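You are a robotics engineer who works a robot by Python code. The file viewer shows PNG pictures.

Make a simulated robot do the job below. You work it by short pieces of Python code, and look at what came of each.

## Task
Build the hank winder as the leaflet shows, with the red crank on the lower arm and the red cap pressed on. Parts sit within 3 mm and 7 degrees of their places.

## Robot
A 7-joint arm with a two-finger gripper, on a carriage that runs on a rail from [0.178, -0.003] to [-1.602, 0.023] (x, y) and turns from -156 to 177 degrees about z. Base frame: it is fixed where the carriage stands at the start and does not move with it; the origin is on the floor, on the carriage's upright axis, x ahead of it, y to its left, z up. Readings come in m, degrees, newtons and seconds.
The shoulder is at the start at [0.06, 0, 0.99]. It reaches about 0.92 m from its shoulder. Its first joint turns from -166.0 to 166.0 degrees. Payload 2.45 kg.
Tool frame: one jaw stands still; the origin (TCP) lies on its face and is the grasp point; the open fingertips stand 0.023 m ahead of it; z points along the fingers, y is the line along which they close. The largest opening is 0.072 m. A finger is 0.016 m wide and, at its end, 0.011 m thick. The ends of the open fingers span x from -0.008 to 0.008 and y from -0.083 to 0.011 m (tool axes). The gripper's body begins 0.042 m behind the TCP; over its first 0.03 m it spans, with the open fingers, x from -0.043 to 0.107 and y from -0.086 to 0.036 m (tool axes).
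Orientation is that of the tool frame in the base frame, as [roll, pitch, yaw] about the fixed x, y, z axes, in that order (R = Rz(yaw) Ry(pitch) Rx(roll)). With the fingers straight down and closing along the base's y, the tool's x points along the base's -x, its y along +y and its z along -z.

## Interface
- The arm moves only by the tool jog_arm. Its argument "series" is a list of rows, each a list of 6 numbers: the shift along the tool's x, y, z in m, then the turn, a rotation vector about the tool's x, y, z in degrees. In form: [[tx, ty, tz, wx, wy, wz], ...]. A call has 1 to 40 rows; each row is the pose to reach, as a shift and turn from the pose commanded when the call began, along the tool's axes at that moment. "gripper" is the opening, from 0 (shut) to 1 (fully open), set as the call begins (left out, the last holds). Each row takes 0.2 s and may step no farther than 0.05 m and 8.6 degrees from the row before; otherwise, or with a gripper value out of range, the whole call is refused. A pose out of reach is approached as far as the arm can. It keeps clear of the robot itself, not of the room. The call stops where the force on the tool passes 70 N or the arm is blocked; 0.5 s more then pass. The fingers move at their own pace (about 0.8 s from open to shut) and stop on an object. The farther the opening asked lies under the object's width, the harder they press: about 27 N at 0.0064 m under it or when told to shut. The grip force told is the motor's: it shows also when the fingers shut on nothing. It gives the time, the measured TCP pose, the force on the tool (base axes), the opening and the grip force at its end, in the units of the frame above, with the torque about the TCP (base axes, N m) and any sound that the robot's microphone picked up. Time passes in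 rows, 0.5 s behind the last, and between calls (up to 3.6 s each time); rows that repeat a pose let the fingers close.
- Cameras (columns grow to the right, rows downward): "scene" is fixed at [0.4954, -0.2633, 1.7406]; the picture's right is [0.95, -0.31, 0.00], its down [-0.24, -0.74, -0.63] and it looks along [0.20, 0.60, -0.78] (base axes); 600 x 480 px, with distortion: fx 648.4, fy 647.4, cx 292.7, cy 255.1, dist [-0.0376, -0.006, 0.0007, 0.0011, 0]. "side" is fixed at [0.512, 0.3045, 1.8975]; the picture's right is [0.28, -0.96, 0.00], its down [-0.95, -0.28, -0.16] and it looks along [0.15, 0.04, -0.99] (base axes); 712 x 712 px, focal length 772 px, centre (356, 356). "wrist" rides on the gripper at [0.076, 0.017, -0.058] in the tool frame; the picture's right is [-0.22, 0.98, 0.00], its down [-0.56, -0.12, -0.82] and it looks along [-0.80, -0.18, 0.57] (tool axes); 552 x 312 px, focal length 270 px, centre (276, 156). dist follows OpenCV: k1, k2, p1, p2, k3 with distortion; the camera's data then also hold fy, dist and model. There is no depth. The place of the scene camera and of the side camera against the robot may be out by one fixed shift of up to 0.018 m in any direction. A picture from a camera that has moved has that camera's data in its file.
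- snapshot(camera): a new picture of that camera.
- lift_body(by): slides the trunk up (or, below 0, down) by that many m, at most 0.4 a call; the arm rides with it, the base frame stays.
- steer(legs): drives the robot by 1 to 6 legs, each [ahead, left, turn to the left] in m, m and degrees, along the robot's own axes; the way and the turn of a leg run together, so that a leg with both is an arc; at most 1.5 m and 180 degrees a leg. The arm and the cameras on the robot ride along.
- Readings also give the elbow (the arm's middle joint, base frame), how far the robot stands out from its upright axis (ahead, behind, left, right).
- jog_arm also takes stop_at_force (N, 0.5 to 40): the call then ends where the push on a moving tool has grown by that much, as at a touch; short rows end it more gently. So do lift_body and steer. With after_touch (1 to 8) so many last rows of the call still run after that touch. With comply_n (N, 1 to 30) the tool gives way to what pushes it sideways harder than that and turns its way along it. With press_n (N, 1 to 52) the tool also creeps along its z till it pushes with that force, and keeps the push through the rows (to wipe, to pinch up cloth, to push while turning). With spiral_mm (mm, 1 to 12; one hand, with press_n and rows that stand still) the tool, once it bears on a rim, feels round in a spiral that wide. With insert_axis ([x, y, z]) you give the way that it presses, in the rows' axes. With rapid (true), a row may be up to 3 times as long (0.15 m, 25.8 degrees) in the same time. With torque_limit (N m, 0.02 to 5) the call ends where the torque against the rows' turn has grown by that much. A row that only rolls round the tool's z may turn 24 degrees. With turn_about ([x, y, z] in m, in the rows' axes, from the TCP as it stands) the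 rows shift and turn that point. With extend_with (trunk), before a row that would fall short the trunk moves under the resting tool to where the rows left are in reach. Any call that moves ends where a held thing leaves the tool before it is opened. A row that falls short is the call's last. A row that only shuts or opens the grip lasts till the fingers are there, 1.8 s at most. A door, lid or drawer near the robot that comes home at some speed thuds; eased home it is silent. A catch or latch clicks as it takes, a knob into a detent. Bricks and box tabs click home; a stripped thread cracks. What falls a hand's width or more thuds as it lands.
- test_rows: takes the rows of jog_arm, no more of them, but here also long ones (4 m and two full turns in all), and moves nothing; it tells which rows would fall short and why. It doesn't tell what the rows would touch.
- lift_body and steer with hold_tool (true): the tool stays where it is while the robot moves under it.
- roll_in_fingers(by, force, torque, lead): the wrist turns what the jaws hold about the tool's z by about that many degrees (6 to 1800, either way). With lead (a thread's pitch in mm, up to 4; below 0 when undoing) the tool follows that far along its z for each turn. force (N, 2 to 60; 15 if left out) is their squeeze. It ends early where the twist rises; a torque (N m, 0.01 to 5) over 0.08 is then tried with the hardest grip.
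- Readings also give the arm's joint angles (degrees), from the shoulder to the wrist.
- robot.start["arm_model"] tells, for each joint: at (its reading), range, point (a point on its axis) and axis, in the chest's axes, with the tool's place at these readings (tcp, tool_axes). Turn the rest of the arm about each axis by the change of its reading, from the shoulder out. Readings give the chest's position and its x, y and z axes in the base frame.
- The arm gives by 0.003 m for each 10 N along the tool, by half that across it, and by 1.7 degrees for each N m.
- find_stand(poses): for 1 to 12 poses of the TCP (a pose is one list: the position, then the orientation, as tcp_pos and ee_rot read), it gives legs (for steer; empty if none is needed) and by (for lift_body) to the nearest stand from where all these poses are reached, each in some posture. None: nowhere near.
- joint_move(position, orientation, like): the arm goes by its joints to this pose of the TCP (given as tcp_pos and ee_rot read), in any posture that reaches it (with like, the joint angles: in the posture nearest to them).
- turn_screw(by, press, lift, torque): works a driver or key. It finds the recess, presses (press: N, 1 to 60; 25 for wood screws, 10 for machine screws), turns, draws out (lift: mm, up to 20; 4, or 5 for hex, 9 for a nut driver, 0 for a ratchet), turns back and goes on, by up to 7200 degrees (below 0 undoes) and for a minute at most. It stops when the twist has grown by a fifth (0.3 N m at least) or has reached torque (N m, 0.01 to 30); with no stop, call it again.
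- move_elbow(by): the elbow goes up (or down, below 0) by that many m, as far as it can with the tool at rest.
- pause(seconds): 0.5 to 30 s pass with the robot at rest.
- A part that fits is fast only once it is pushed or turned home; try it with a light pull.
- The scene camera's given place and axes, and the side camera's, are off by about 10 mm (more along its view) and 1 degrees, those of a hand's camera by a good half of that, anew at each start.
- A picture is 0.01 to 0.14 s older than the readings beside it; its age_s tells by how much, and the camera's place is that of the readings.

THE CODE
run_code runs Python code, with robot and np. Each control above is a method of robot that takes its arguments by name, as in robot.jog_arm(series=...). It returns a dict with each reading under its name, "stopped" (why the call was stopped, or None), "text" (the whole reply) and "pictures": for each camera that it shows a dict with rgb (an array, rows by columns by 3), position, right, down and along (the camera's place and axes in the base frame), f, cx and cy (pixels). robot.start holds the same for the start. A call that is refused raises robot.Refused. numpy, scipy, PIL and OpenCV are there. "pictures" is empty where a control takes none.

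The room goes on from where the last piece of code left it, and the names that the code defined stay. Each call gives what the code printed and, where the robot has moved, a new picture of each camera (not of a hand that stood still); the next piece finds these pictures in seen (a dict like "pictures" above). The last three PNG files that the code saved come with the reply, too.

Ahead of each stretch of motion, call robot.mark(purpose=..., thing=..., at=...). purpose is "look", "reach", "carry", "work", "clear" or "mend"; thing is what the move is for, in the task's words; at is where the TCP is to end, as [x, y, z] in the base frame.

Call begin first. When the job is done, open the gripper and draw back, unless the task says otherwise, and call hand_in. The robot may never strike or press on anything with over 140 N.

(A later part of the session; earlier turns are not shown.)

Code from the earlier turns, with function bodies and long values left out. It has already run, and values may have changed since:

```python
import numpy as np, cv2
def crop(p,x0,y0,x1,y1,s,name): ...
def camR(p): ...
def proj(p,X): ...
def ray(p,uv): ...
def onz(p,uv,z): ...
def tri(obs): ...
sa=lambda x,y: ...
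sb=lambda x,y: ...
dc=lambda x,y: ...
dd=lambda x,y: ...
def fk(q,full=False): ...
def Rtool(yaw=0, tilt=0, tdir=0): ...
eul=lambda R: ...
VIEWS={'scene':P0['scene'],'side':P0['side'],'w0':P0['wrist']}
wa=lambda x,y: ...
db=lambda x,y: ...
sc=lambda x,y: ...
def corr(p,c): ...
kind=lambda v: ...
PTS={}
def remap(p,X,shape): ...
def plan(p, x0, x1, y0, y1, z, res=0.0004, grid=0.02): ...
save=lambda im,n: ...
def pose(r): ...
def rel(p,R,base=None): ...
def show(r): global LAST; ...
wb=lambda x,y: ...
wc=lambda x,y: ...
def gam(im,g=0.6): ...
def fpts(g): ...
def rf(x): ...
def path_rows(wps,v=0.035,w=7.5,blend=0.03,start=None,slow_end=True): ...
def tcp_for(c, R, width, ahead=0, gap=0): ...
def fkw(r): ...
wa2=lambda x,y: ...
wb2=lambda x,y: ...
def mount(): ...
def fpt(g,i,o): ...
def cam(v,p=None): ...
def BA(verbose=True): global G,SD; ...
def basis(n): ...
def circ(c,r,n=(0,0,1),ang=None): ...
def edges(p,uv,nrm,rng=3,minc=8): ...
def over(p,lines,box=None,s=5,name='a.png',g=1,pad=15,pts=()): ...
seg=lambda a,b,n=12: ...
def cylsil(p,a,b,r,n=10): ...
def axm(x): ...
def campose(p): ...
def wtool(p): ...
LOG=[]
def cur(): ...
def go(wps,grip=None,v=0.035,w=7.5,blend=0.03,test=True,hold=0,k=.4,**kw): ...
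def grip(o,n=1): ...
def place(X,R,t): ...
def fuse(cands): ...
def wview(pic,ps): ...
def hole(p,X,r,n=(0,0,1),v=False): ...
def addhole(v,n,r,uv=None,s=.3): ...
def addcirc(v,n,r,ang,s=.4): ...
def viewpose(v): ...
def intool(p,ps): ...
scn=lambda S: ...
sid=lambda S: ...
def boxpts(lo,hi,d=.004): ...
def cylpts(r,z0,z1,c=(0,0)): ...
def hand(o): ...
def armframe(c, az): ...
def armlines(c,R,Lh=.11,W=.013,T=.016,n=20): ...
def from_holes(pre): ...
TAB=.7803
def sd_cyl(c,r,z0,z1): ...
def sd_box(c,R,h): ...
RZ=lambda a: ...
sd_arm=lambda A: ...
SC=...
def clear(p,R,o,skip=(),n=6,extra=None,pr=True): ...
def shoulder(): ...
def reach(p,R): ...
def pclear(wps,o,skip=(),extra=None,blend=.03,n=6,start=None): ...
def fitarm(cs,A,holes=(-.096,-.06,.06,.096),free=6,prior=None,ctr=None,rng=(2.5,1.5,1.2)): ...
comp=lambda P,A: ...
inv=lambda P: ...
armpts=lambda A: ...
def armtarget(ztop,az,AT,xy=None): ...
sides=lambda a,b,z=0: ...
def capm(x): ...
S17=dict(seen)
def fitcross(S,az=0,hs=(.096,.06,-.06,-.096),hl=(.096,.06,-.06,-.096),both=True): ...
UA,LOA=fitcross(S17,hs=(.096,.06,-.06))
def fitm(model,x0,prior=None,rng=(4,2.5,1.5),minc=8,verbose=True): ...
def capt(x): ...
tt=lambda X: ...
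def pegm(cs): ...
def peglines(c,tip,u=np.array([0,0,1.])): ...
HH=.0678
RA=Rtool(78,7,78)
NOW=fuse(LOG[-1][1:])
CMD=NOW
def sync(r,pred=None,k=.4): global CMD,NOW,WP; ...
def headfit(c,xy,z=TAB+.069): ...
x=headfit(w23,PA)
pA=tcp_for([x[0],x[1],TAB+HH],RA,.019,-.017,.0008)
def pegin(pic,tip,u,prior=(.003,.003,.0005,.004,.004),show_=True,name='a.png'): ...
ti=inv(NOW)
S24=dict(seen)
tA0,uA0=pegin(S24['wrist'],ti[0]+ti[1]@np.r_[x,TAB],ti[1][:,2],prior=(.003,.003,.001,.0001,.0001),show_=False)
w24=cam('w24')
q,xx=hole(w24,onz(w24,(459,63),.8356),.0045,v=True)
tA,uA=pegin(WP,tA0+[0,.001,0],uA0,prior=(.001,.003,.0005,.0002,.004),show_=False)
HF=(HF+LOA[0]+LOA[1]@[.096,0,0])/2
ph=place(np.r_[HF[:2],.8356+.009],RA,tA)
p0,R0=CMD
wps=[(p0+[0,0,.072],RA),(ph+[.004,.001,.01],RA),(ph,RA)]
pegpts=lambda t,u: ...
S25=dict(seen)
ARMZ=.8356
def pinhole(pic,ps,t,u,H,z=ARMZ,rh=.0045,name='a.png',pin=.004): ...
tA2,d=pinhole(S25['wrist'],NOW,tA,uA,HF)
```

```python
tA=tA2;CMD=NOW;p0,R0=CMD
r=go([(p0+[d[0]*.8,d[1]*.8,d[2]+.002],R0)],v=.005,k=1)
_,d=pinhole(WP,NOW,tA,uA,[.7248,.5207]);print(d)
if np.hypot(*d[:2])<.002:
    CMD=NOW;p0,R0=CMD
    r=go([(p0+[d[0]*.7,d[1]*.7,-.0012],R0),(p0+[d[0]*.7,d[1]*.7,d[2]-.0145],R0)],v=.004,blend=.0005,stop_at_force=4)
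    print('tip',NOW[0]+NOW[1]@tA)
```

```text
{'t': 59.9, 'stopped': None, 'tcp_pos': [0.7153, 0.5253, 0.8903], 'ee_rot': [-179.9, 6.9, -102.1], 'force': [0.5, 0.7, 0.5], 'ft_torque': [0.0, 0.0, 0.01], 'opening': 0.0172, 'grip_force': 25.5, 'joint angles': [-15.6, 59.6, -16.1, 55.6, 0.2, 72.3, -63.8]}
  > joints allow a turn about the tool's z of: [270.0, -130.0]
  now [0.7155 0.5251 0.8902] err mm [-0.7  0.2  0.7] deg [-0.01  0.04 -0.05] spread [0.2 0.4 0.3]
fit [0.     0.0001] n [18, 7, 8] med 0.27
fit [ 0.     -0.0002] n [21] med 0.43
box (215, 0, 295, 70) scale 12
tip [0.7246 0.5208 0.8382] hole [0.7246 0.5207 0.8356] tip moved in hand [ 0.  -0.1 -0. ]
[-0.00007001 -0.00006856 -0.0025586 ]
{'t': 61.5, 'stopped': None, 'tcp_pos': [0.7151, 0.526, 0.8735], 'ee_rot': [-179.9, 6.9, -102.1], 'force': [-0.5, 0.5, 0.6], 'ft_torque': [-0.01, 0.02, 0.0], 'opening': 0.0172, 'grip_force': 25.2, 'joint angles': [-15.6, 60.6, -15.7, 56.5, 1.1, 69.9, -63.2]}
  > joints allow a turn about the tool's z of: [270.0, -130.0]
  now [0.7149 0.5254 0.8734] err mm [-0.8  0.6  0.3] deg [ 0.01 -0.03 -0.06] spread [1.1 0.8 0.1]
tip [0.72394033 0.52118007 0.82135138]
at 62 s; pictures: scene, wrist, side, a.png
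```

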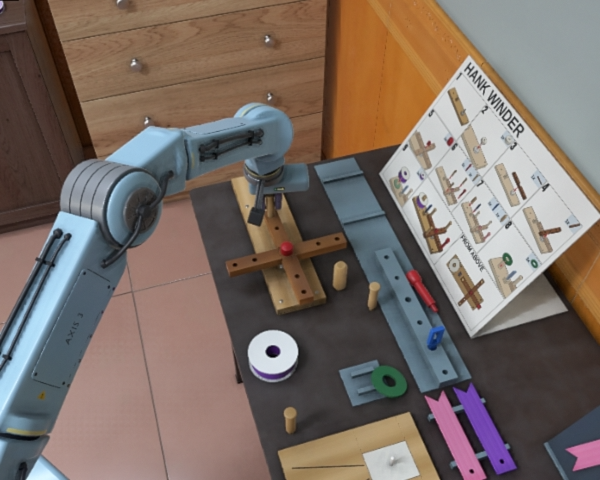

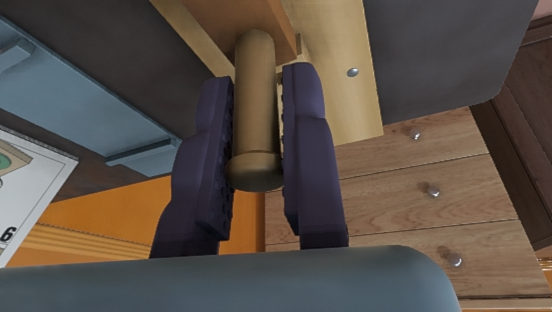

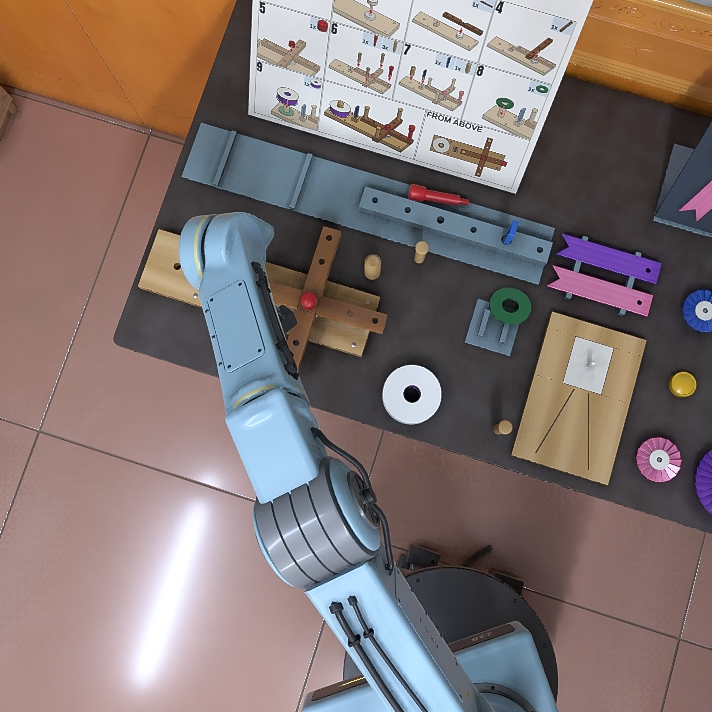

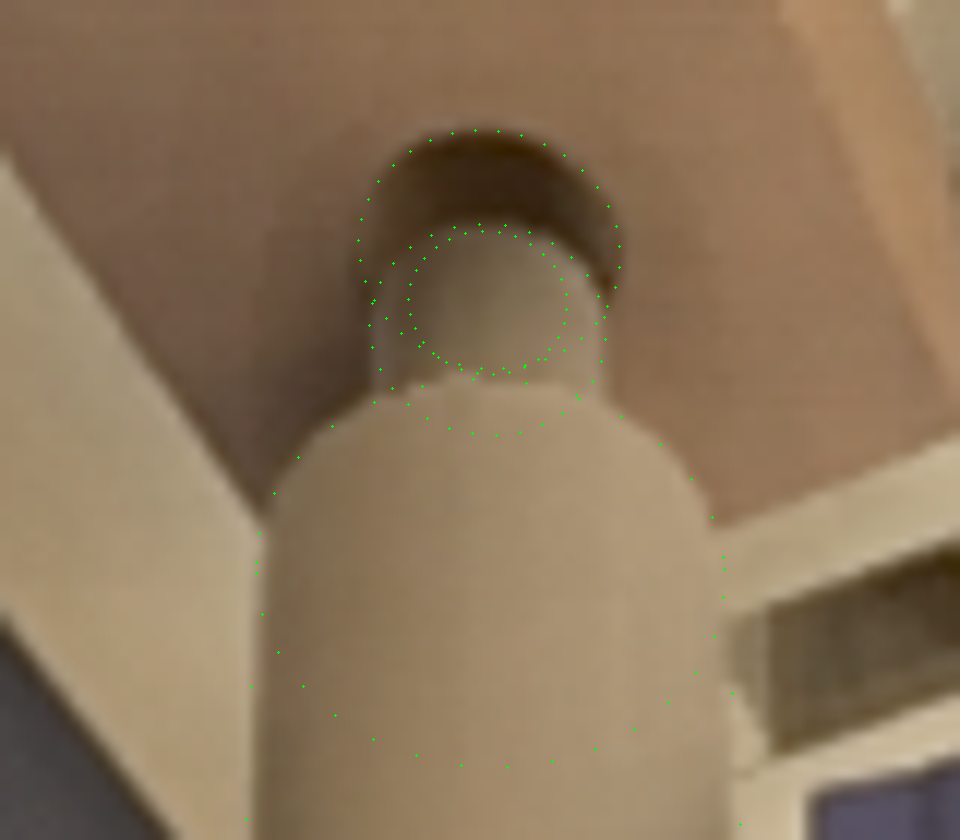

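```python
SC['peg1']=sd_cyl([.7243,.5209],.0095,ARMZ,.892)
def leave(dz,side=.003):
    p0,R0=CMD;return [(p0+R0[:,1]*side+[0,0,.003],R0),(p0+R0[:,1]*side+[0,0,dz],R0)]
pB=tcp_for([*PTS['pegB'][:2],TAB+HH],RA,.019,-.017,.0008)
wps=leave(.066)+[(pB+RA[:,1]*.003+[0,0,.085],RA),(pB+RA[:,1]*.003+[0,0,.055],RA)]
pclear(wps,.028,blend=[.002,.018,.02]);pclear([(pB,RA)],.028,start=wps[-1])
robot.mark(purpose='clear',thing='peg',at=list(wps[1][0]))
grip(.028)
robot.mark(purpose='reach',thing='peg',at=list(pB))
r=go(wps,blend=[.002,.018,.02],v=.035)
```

```text
path: reach 0.6860 [(3.1, 'fix', 'peg1'), (5.6, 'mov', 'peg1'), (14.1, 'fix', 'pegB'), (14.3, 'mov', 'pegB'), (17.9, 'fix', 'lo'), (17.9, 'mov', 'lo')]
  path: reach 0.6523 [(0.8, 'fix', 'pegB'), (5.7, 'mov', 'pegB'), (18.1, 'mov', 'rack'), (23.0, 'block', 'pegB'), (25.6, 'mov', 'tray'), (27.1, 'fix', 'table')]
{'t': 62.2, 'stopped': None, 'tcp_pos': [0.7151, 0.526, 0.8736], 'ee_rot': [-179.9, 6.9, -102.1], 'force': [0.0, -0.1, 0.7], 'ft_torque': [-0.02, 0.01, 0.02], 'opening': 0.0286, 'grip_force': 0.2, 'joint angles': [-15.6, 60.6, -15.7, 56.5, 1.1, 69.9, -63.2]}
  > mean force: [-0.16, -0.09, 0.07]
  > joints allow a turn about the tool's z of: [270.0, -130.0]
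  now [0.7148 0.5255 0.8735] err mm [-0.5  0.4  0.2] deg [ 0.01 -0.02 -0.03] spread [1.1 0.8 0.2]
{'t': 64.9, 'stopped': None, 'tcp_pos': [0.829, 0.3034, 0.8865], 'ee_rot': [-179.9, 6.9, -102.1], 'force': [0.0, 0.0, -0.3], 'ft_torque': [-0.01, 0.0, 0.0], 'opening': 0.0286, 'grip_force': 0.1, 'joint angles': [6.3, 54.7, -12.8, 66.4, 1.1, 66.9, -84.7]}
  > joints allow a turn about the tool's z of: [330.0, -110.0]
  now [0.8291 0.3031 0.8863] err mm [1.3 2.4 0.3] deg [-0.05 -0.04 -0.09] spread [0.3 1.1 2.1]
at 65 s; pictures: scene, wrist, side
```

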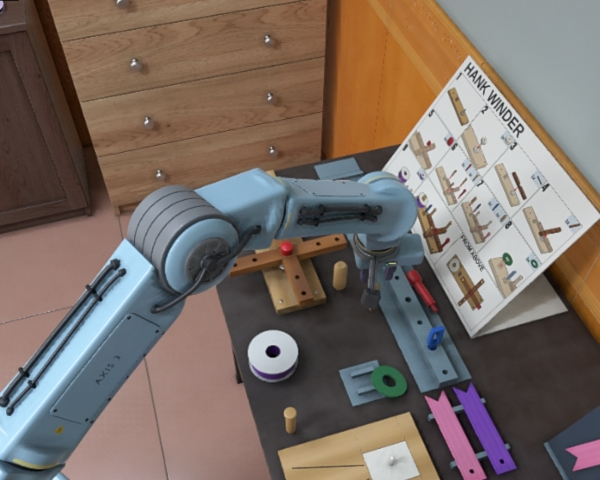

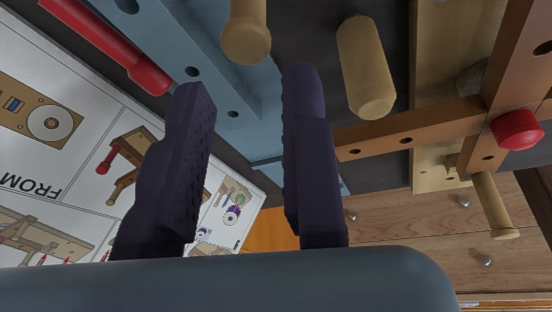

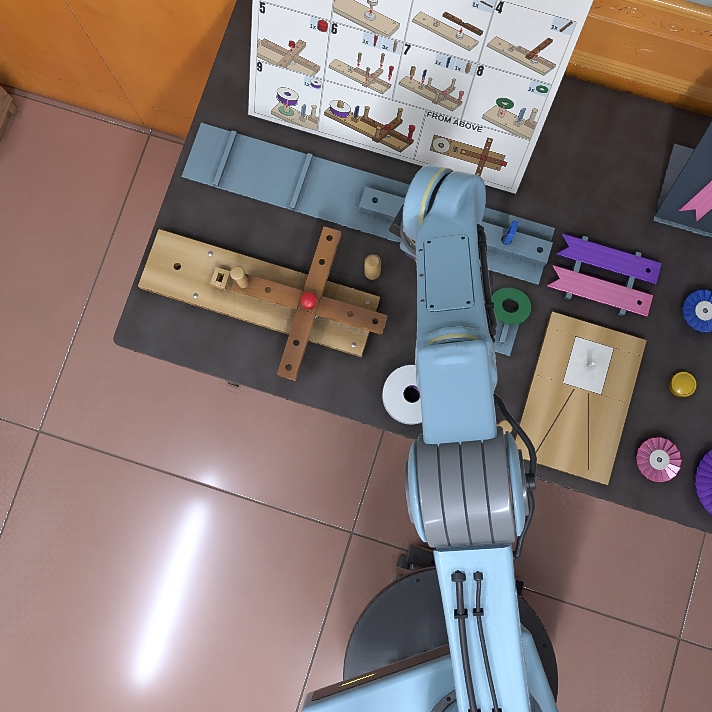

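```python
S26=dict(seen);NOW=fuse(LOG[-1][1:]);CMD=NOW;VIEWS['w26']=wview(S26['wrist'],NOW);w26=cam('w26')
for n,uv,r_ in[('r1',(232,114),.0045),('r2',(192,71),.0045)]: addhole('w26',n,r_,uv)
UA,LOA=fitcross(S26,hl=(.06,-.06,-.096),both=False)
x=headfit(w26,PTS['pegB']);over(w26,peglines(w26,np.r_[x,TAB]),box=(200,0,420,130),s=6,g=.7,name='b.png')
def peg_down(x,R):
    p=tcp_for([x[0],x[1],TAB+HH],R,.019,-.017,.0008)
    r=go([(p+R[:,1]*.003+[0,0,.035],R),(p+R[:,1]*.003+[0,0,.003],R),(p,R)],v=.016,blend=.002)
    ti=inv(NOW);t,u=pegin(WP,ti[0]+ti[1]@np.r_[x[:2],TAB],ti[1][:,2],prior=(.003,.003,.001,.0001,.0001));h=t+u*HH;print('head in tool',h)
    if abs(h[0])<.004 and -.0122<h[1]<-.0085:
        grip(.008);return pegin(WP,t+[0,-.0086-h[1],0],u,prior=(.001,.003,.0005,.0002,.004))
    raise Exception('not closed')
tB,uB=peg_down(x,RA);print(tB,uB)
```

```text
w26 r1 [233.  114.2] [ 0.2 -0.4] r 4.3
w26 r2 [192.3  71.8] [ 0.4 -0.6] r 4.5
fit [-0.0003  0.     -0.0002 -0.      0.     -0.0003] n [18, 18, 18, 18] med 0.25
fit [-0.0001  0.0004 -0.001  -0.0002  0.     -0.    ] n [18, 18, 18] med 0.21
upper [0.7249 0.425  0.8354] [-0.02  0.01 -0.17] lower [0.7251 0.4254 0.8346] [ 0.    0.09 90.  ]
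fit [0.8403 0.2958] n [26, 3, 4] med 0.51
box (200, 0, 420, 130) scale 6
{'t': 66.2, 'stopped': None, 'tcp_pos': [0.8299, 0.2992, 0.8311], 'ee_rot': [-180.0, 6.9, -101.6], 'force': [-0.8, -0.2, -0.4], 'ft_torque': [-0.03, 0.04, -0.03], 'opening': 0.0286, 'grip_force': 0.1, 'joint angles': [6.8, 58.9, -12.5, 67.9, 4.8, 60.4, -85.3]}
  > joints allow a turn about the tool's z of: [300.0, -120.0]
  now [0.8302 0.2993 0.8312] err mm [-0.7 -0.8 -0.1] deg [-0.1  -0.04  0.43] spread [0.7 0.1 1.8]
fit [ 0.0005 -0.001   0.0011 -0.     -0.0001] n [16, 5, 8, 8, 16] med 0.62
box (190, 0, 330, 260) scale 4.5
head in tool [-0.00026063 -0.00962538 -0.01813015]
{'t': 67.0, 'stopped': None, 'tcp_pos': [0.8299, 0.2992, 0.8313], 'ee_rot': [-180.0, 6.9, -101.6], 'force': [0.2, 0.5, 0.6], 'ft_torque': [0.0, -0.01, 0.0], 'opening': 0.0171, 'grip_force': 22.3, 'joint angles': [6.8, 58.9, -12.5, 68.0, 4.8, 60.4, -85.2]}
  > mean force: [0.11, 0.16, 0.15]
  > joints allow a turn about the tool's z of: [300.0, -120.0]
  now [0.8301 0.2992 0.8312] err mm [-0.5 -0.6 -0. ] deg [-0.07  0.    0.22] spread [1.3 0.2 1.2]
fit [ 0.0001  0.0001  0.      0.     -0.0007] n [14, 5, 8, 8, 15] med 0.28
box (190, 0, 330, 260) scale 4.5
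[ 0.00804023 -0.00919091  0.04913919] [-0.12101166  0.00696486 -0.99262665]
at 67 s; pictures: scene, wrist, side, b.png, a.png
```

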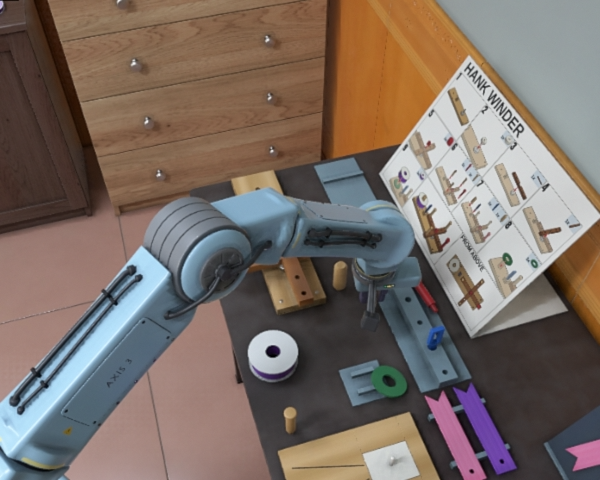

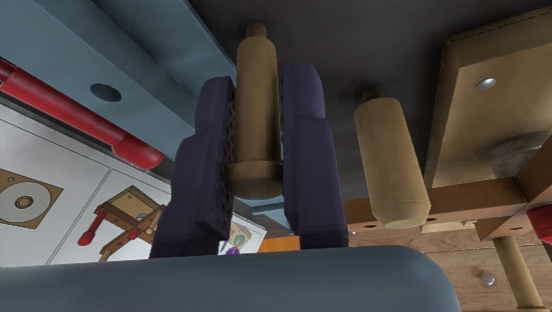

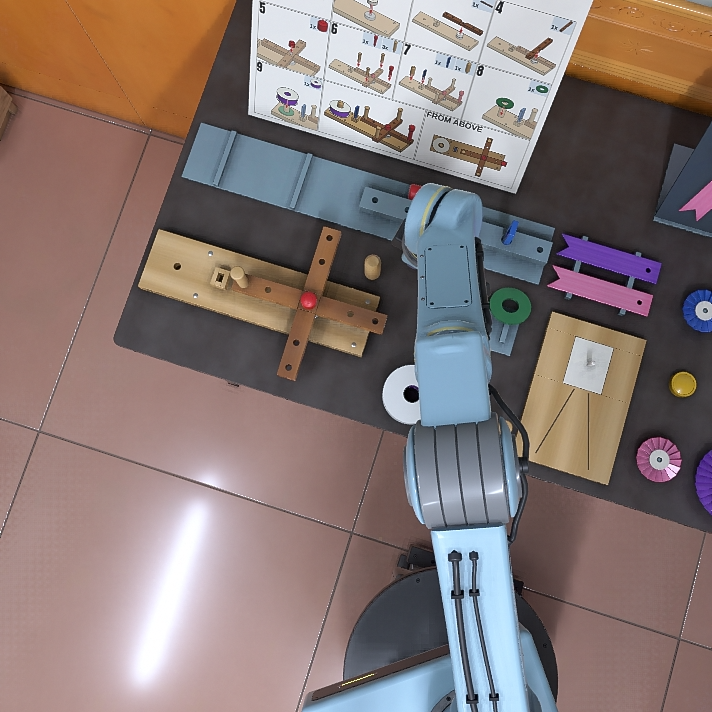

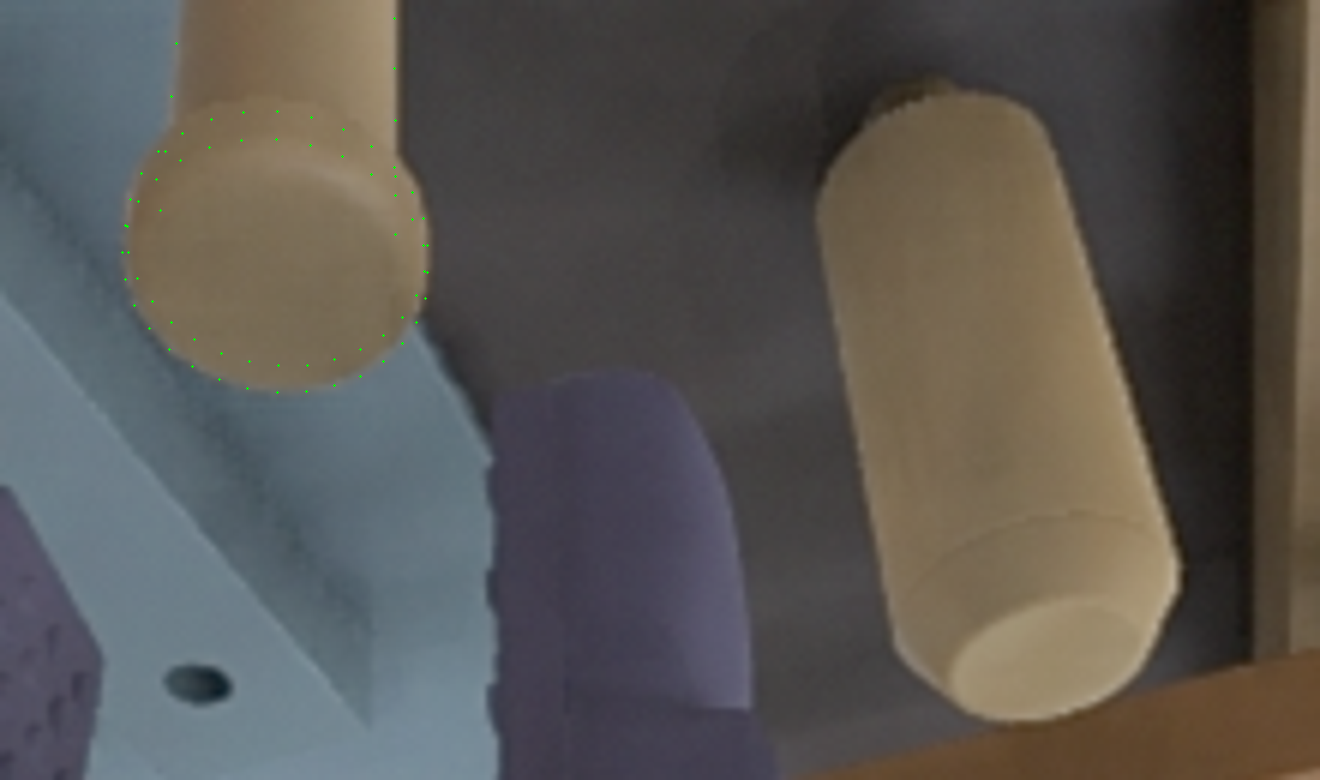

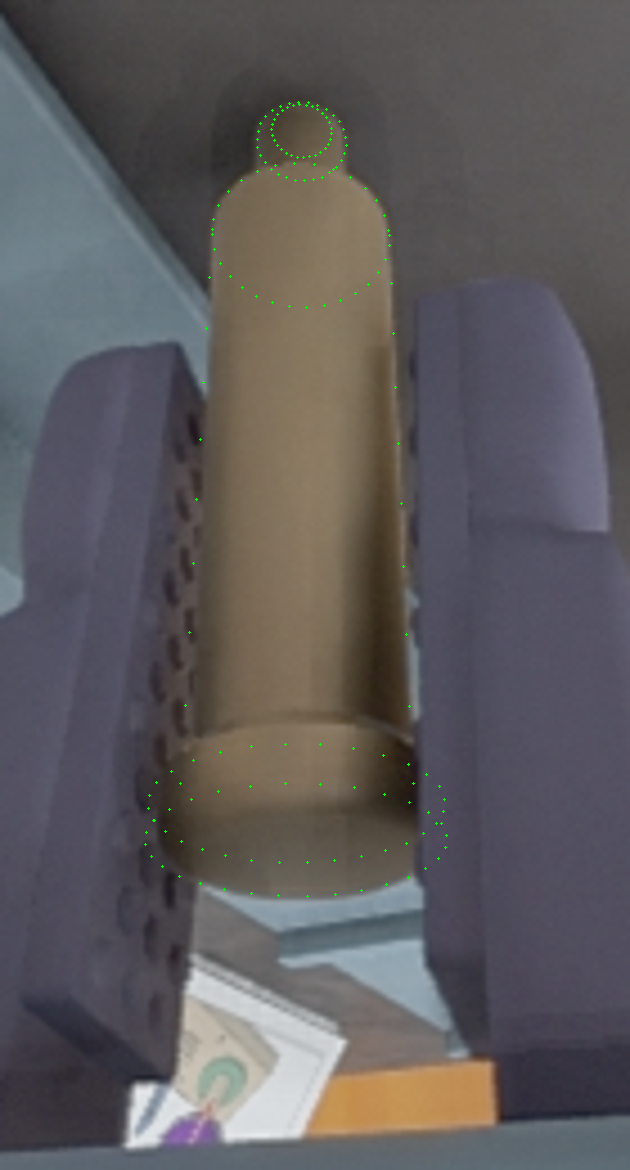

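```python
S27=dict(seen);VIEWS['w27']=wview(S27['wrist'],NOW)
def peg_in(t,u,H,depth=.0145,z=ARMZ,**kw):
    global CMD
    t,d=pinhole(WP,NOW,t,u,H,z,**kw);print(d)
    assert np.hypot(*d[:2])<.004
    H2=NOW[0]+NOW[1]@t+d
    if np.hypot(*d[:2])>.0007:
        CMD=NOW;p0,R0=CMD
        go([(p0+[d[0]*.85,d[1]*.85,d[2]+.002],R0)],v=.005,k=1)
        t,d=pinhole(WP,NOW,t,u,H2,z,**kw);print(d)
    assert np.hypot(*d[:2])<.0018
    CMD=NOW;p0,R0=CMD
    go([(p0+[d[0]*.7,d[1]*.7,-.0012],R0),(p0+[d[0]*.7,d[1]*.7,d[2]-depth],R0)],v=.004,blend=.0005,stop_at_force=4)
    print('tip',NOW[0]+NOW[1]@t);return t
HO=UA[0]+UA[1]@[.096,0,0]-[.0002,.0004,0];print(HO)
ph=place(np.r_[HO[:2],ARMZ+.008],RA,tB);p0,R0=CMD
wps=[(p0+[0,0,.082],RA),(ph+[.002,-.01,.018],RA),(ph,RA)]
SC.pop('pegB');pclear(wps,.019,blend=[.035,.012],extra=pegpts(tB,uB),skip=['table'])
robot.mark(purpose='carry',thing='peg',at=list(place(np.r_[HO[:2],.8216],RA,tB)))
r=go(wps,blend=[.035,.012],v=.03)
tB=peg_in(tB,uB,HO)
```

```text
[0.82069632 0.42434345 0.83534462]
  path: reach 0.6984 [(8.2, 'held', 'up'), (16.9, 'held', 'tray'), (18.3, 'held', 'spin'), (28.4, 'mov', 'rack'), (30.1, 'mov', 'tray'), (34.2, 'fix', 'up')]
{'t': 69.2, 'stopped': None, 'tcp_pos': [0.8113, 0.4288, 0.8927], 'ee_rot': [-179.8, 7.3, -102.1], 'force': [-1.0, 0.4, 0.1], 'ft_torque': [0.02, -0.01, 0.04], 'opening': 0.0171, 'grip_force': 23.1, 'joint angles': [-2.6, 61.9, -13.7, 49.4, -2.8, 77.0, -75.1]}
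  > joints allow a turn about the tool's z of: [280.0, -110.0]
  now [0.8111 0.4282 0.8931] err mm [-1.2  0.  -0.5] deg [ 0.23 -0.25 -0.14] spread [0.6 1.1 1.1]
fit [-0.0001  0.0001] n [18, 9, 9] med 0.33
fit [-0.0006 -0.0004] n [24] med 0.21
box (216, 0, 296, 70) scale 12
tip [0.8199 0.4245 0.8433] hole [0.8204 0.425  0.8356] tip moved in hand [-0.1 -0.1  0. ]
[ 0.00053158  0.00050813 -0.00773578]
{'t': 70.1, 'stopped': None, 'tcp_pos': [0.8121, 0.4269, 0.8865], 'ee_rot': [-179.8, 7.2, -102.1], 'force': [0.5, 0.4, -0.9], 'ft_torque': [-0.02, 0.02, -0.05], 'opening': 0.0171, 'grip_force': 23.3, 'joint angles': [-2.5, 62.2, -13.5, 49.8, -2.5, 76.2, -75.0]}
  > joints allow a turn about the tool's z of: [280.0, -110.0]
  now [0.8112 0.4272 0.8869] err mm [-0.8 -1.7 -0.8] deg [-0.01 -0.01 -0.05] spread [2.1 1.1 1.5]
fit [0. 0.] n [18, 9, 8] med 0.21
fit [ 0.0005 -0.0002] n [21] med 0.16
box (218, 0, 298, 70) scale 12
tip [0.82   0.4235 0.8372] hole [0.8201 0.4246 0.8356] tip moved in hand [ 0. -0. -0.]
[ 0.0001114   0.00113843 -0.00158734]
{'t': 71.6, 'stopped': None, 'tcp_pos': [0.8118, 0.4281, 0.8728], 'ee_rot': [-179.8, 7.3, -102.1], 'force': [0.3, 0.3, 0.1], 'ft_torque': [0.04, 0.01, -0.01], 'opening': 0.0171, 'grip_force': 23.2, 'joint angles': [-2.4, 63.3, -13.1, 50.1, -1.9, 74.4, -74.5]}
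  > joints allow a turn about the tool's z of: [280.0, -110.0]
  now [0.8116 0.4283 0.8721] err mm [0.6 0.4 1.8] deg [ 0.09 -0.02  0.01] spread [1.5 1.  1.3]
tip [0.82041006 0.42460355 0.82238152]
at 72 s; pictures: scene, wrist, side, a.png
```

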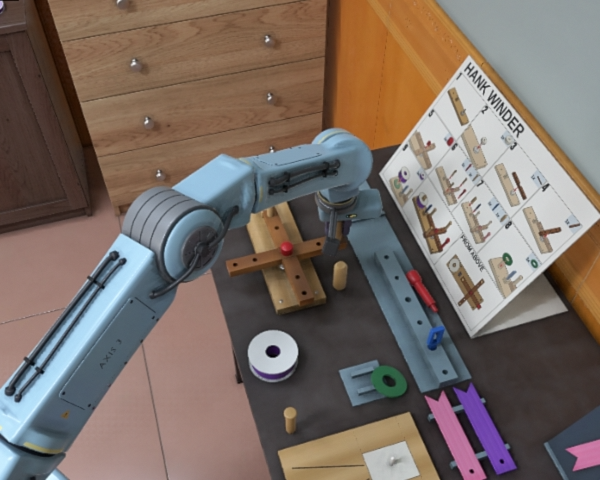

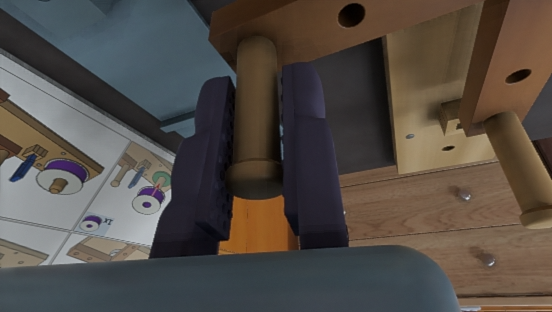

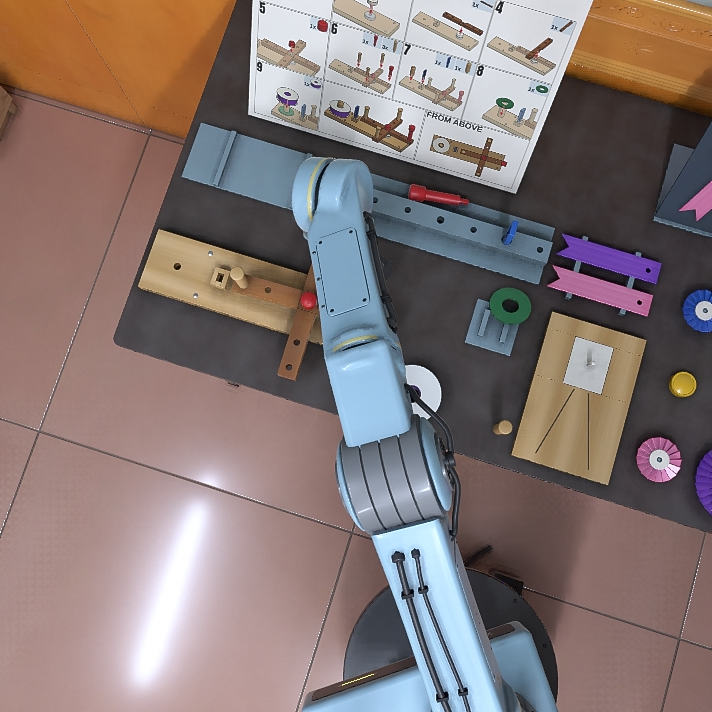

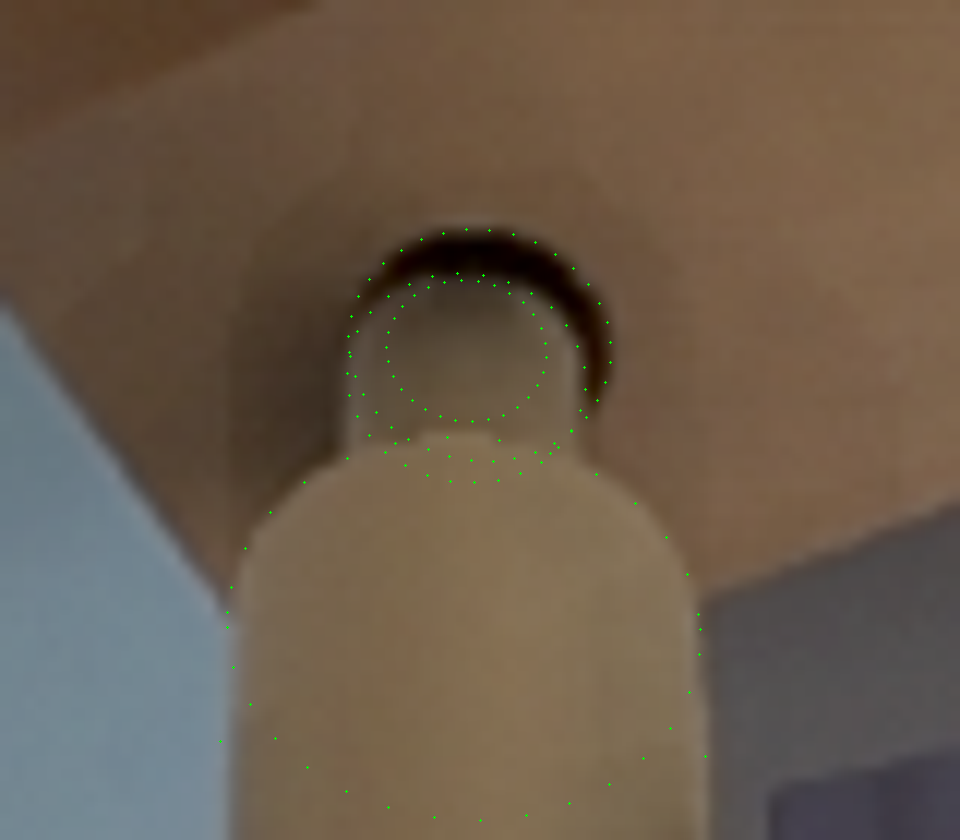

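```python
S28=dict(seen);SC['peg2']=sd_cyl([.8205,.4246],.0095,ARMZ,.892)
BA()
crop(gam(S26['wrist']['rgb'],.7),0,0,260,150,5.5,'a.png')
crop(gam(S27['wrist']['rgb'],.7),0,20,220,200,6,'b.png')
save(plan(sid(S17),0.87,0.99,0.15,0.42,0.795,0.00017,.01),'c.png')
```

```text
scene rms 0.2 [] 
side rms 0.2 [] 
w0 rms 0.24 [] [-0.   -0.01 -0.01 -0.    0.01 -0.01]
w1 rms 0.21 [] [-0.09  0.02  0.06  0.02  0.05  0.02]
w2 rms 0.2 [] [-0.01 -0.19 -0.14 -0.02 -0.04 -0.  ]
w5 rms 0.53 [('lf2', [0.7, -2.0])] [-0.04  0.04 -0.03 -0.01  0.01 -0.01]
w4 rms 0.5 [] [ 0.12  0.35 -0.12  0.04 -0.02 -0.  ]
w7 rms 0.07 [] [ 0.24 -0.57  0.01 -0.03 -0.03 -0.02]
w12 rms 0.09 [] [-0.1   0.14  0.05  0.    0.01  0.01]
w18 rms 0.15 [] [ 0.08 -0.36 -0.04 -0.06 -0.01  0.03]
w23 rms 0.08 [] [-0.22  0.26  0.13  0.04  0.03 -0.  ]
w26 rms 0.03 [] [-0.03  0.09  0.01  0.01  0.    0.  ]
fingers [[0.3, -0.1], [0.3, 0.2], [-0.3, -0.7], [-0.1, 0.0], [-0.1, 0.4], [0.0, 1.0], [-0.0, -0.3], [-0.2, 0.3], [0.4, -1.0], [-0.2, 0.5]] [  7.8   7.6   0.8 -30.8  23.2]
scene [20.   5.6 -4. ] [0.17 0.31 0.03] sd [2.8 2.6 1.5] [0.12 0.13 0.11]
side [14.5 -6.1 13.2] [0.78 0.27 0.24] sd [3.3 4.3 1.2] [0.22 0.17 0.07]
w [-1.3  4.3 10.1] [-0.02  0.04  0.19] sd [0.2 0.5 0.5] [0.07 0.06 0.06]
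at 72 s; pictures: a.png, b.png, c.png
```

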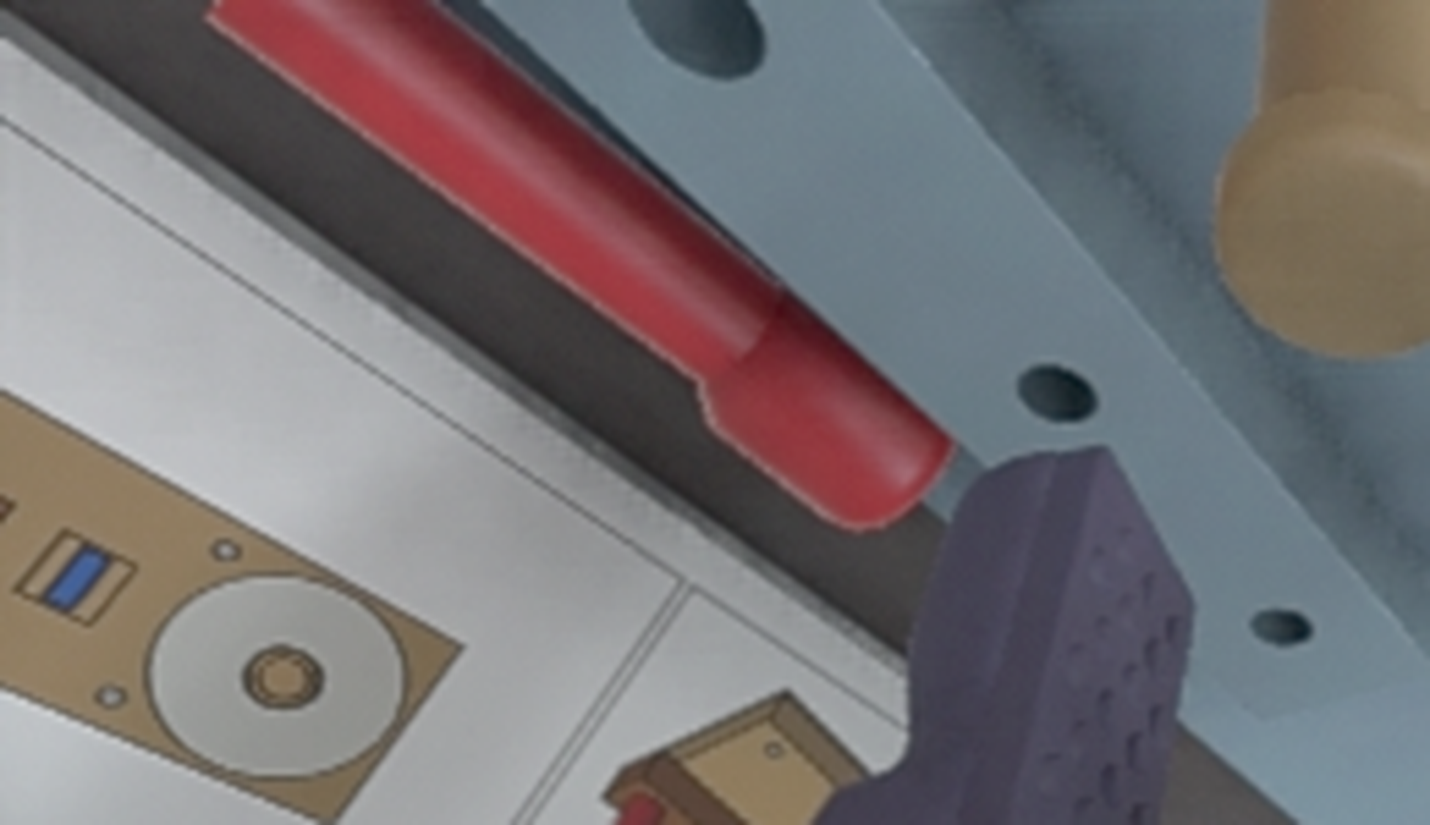

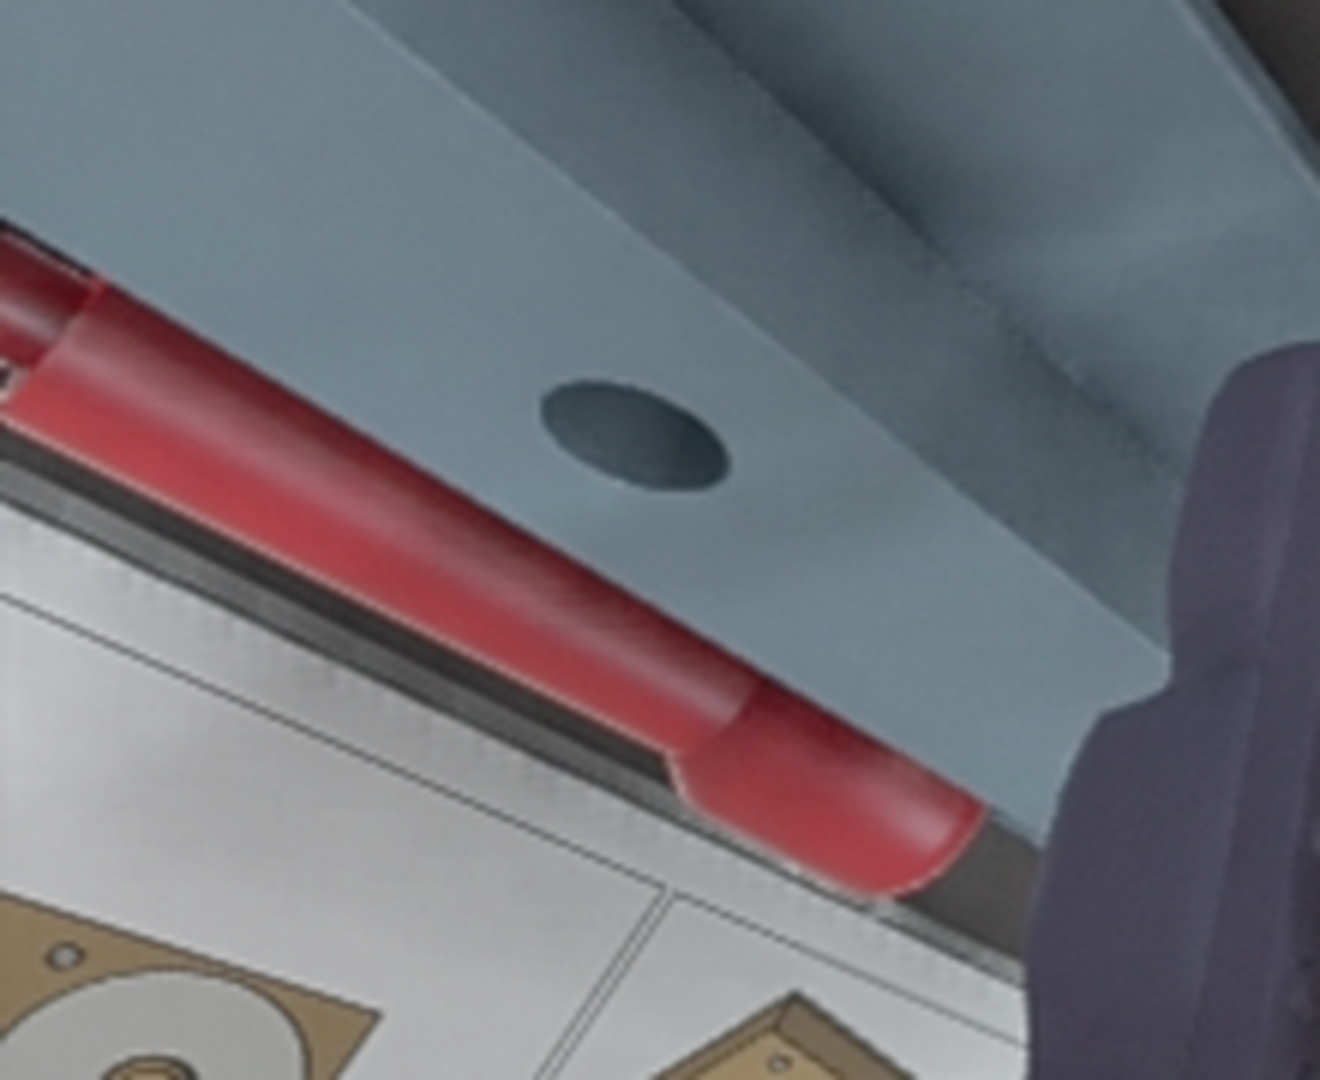

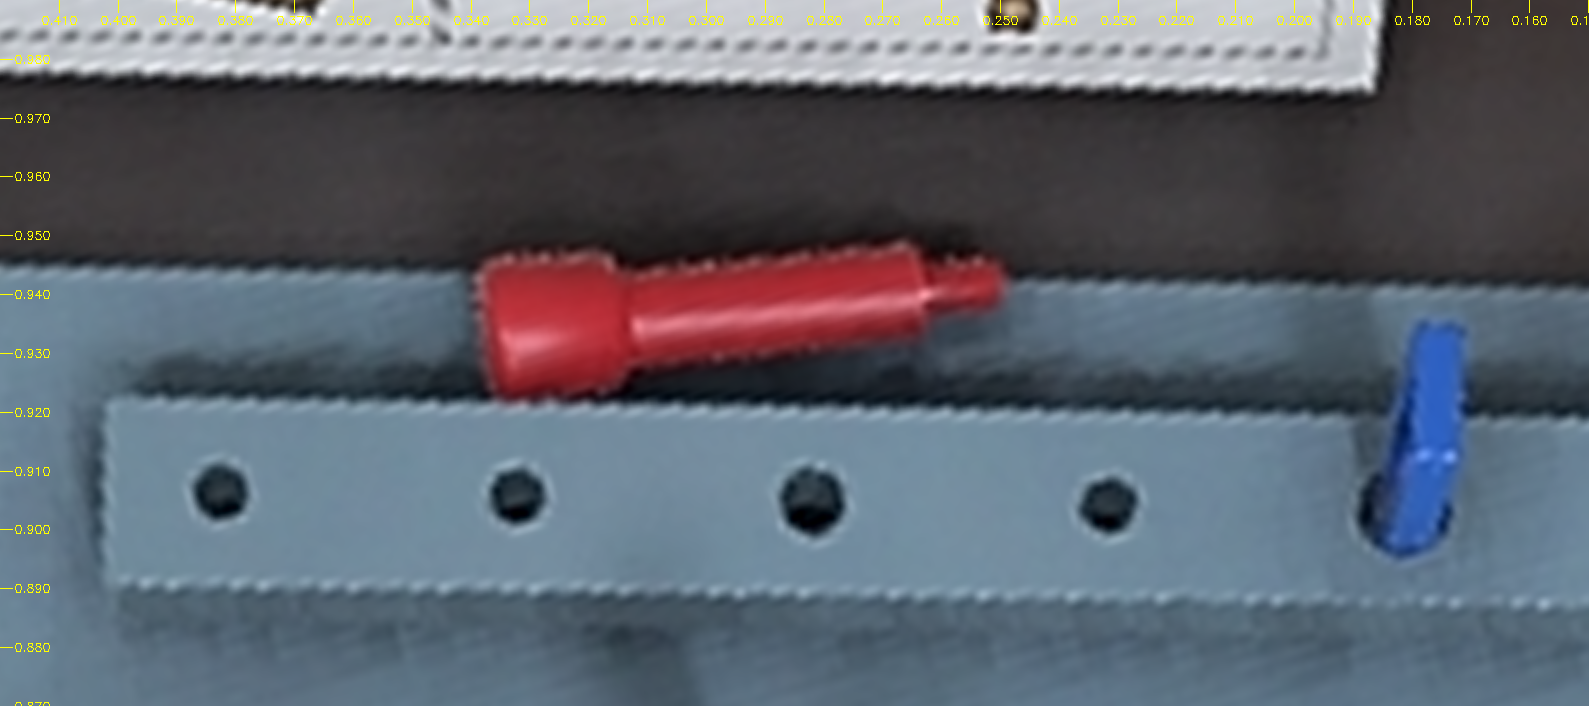

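```python
w26,w27=cam('w26'),cam('w27');s17,c17=sid(S17),scn(S17)
def crankfr(x):
    a,e=x[3]*10,x[4]*10;return x[:3],np.array([np.cos(a)*np.cos(e),np.sin(a)*np.cos(e),np.sin(e)])
def crm(x):
    t,u=crankfr(x);out=[]
    for c in(s17,c17):
        out+=[(c,l) for l in cylsil(c,t+u*.018,t+u*.06,x[5],14)+cylsil(c,t+u*.071,t+u*.085,x[6],6)]
    for c in(w26,w27):
        for h0,h1,r in((.02,.06,x[5]),(.071,.085,x[6])):
            s=cylsil(c,t+u*h0,t+u*h1,r,12);s.sort(key=lambda l:-l[0,2]);out.append((c,s[0]))
    out.append((w26,sorted(cylsil(w26,t+u*.03,t+u*.055,x[5],10),key=lambda l:l[0,2])[0]))
    for c in(w27,s17):
        a,b,_=basis(u);d=c['position']-t;an=np.degrees(np.arctan2(d@b,d@a));out.append((c,circ(t+u*.014,x[5],u,an+np.r_[-60:61:10])))
    return out
CR=fitm(crm,[.9435,.2495,.789,np.radians(95)/10,.006,.0075,.012],prior=[.003,.002,.003,.005,.005,.001,.001],rng=(5,3,1.5))
crt,cru=crankfr(CR);print(crt,cru,np.degrees(CR[3:5]*10))
CPROF=[(0,.0027),(.0015,.004),(.014,.004),(.014,.0075),(.064,.0075),(.068,.012),(.087,.012),(.09,.009)]
def cranklines(c,t,u): return [circ(t+u*h,r,u,np.arange(0,360,12)) for h,r in CPROF]+cylsil(c,t+u*.014,t+u*.064,.0075)+cylsil(c,t+u*.068,t+u*.087,.012,6)
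rk=(PTS['r1']+PTS['r6'])/2;rdir=(PTS['r1']-PTS['r6']);rdir/=np.linalg.norm(rdir);rn=np.array([rdir[1],-rdir[0],0]);print(rk,rdir)
rl=[seg(rk+rn*s*.016-rdir*.05,rk+rn*s*.016+rdir*.145,80) for s in(-1,1)]
over(w26,cranklines(w26,crt,cru)+rl,box=(0,0,260,150),s=5.5,g=.7,name='a.png');over(w27,cranklines(w27,crt,cru)+rl,box=(0,20,220,200),s=6,g=.7,name='b.png');over(c17,cranklines(c17,crt,cru)+rl,box=(370,245,460,330),s=12,name='c.png')
```

```text
fit [0.9447 0.2503 0.7886 0.1697 0.0073 0.0079 0.0119] n [14, 14, 6, 6, 14, 13, 6, 6, 12, 12, 12, 0, 8, 8, 13] med 0.48
[0.9446924  0.25026964 0.78857924] [-0.12580436  0.98933528  0.0734096 ] [97.24686655  4.20984689]
[0.90235922 0.25704743 0.80133149] [ 0.01502438  0.9998871  -0.00023028]
box (0, 0, 260, 150) scale 5.5
box (0, 20, 220, 200) scale 6
box (370, 245, 460, 330) scale 12
at 72 s; pictures: a.png, b.png, c.png
```

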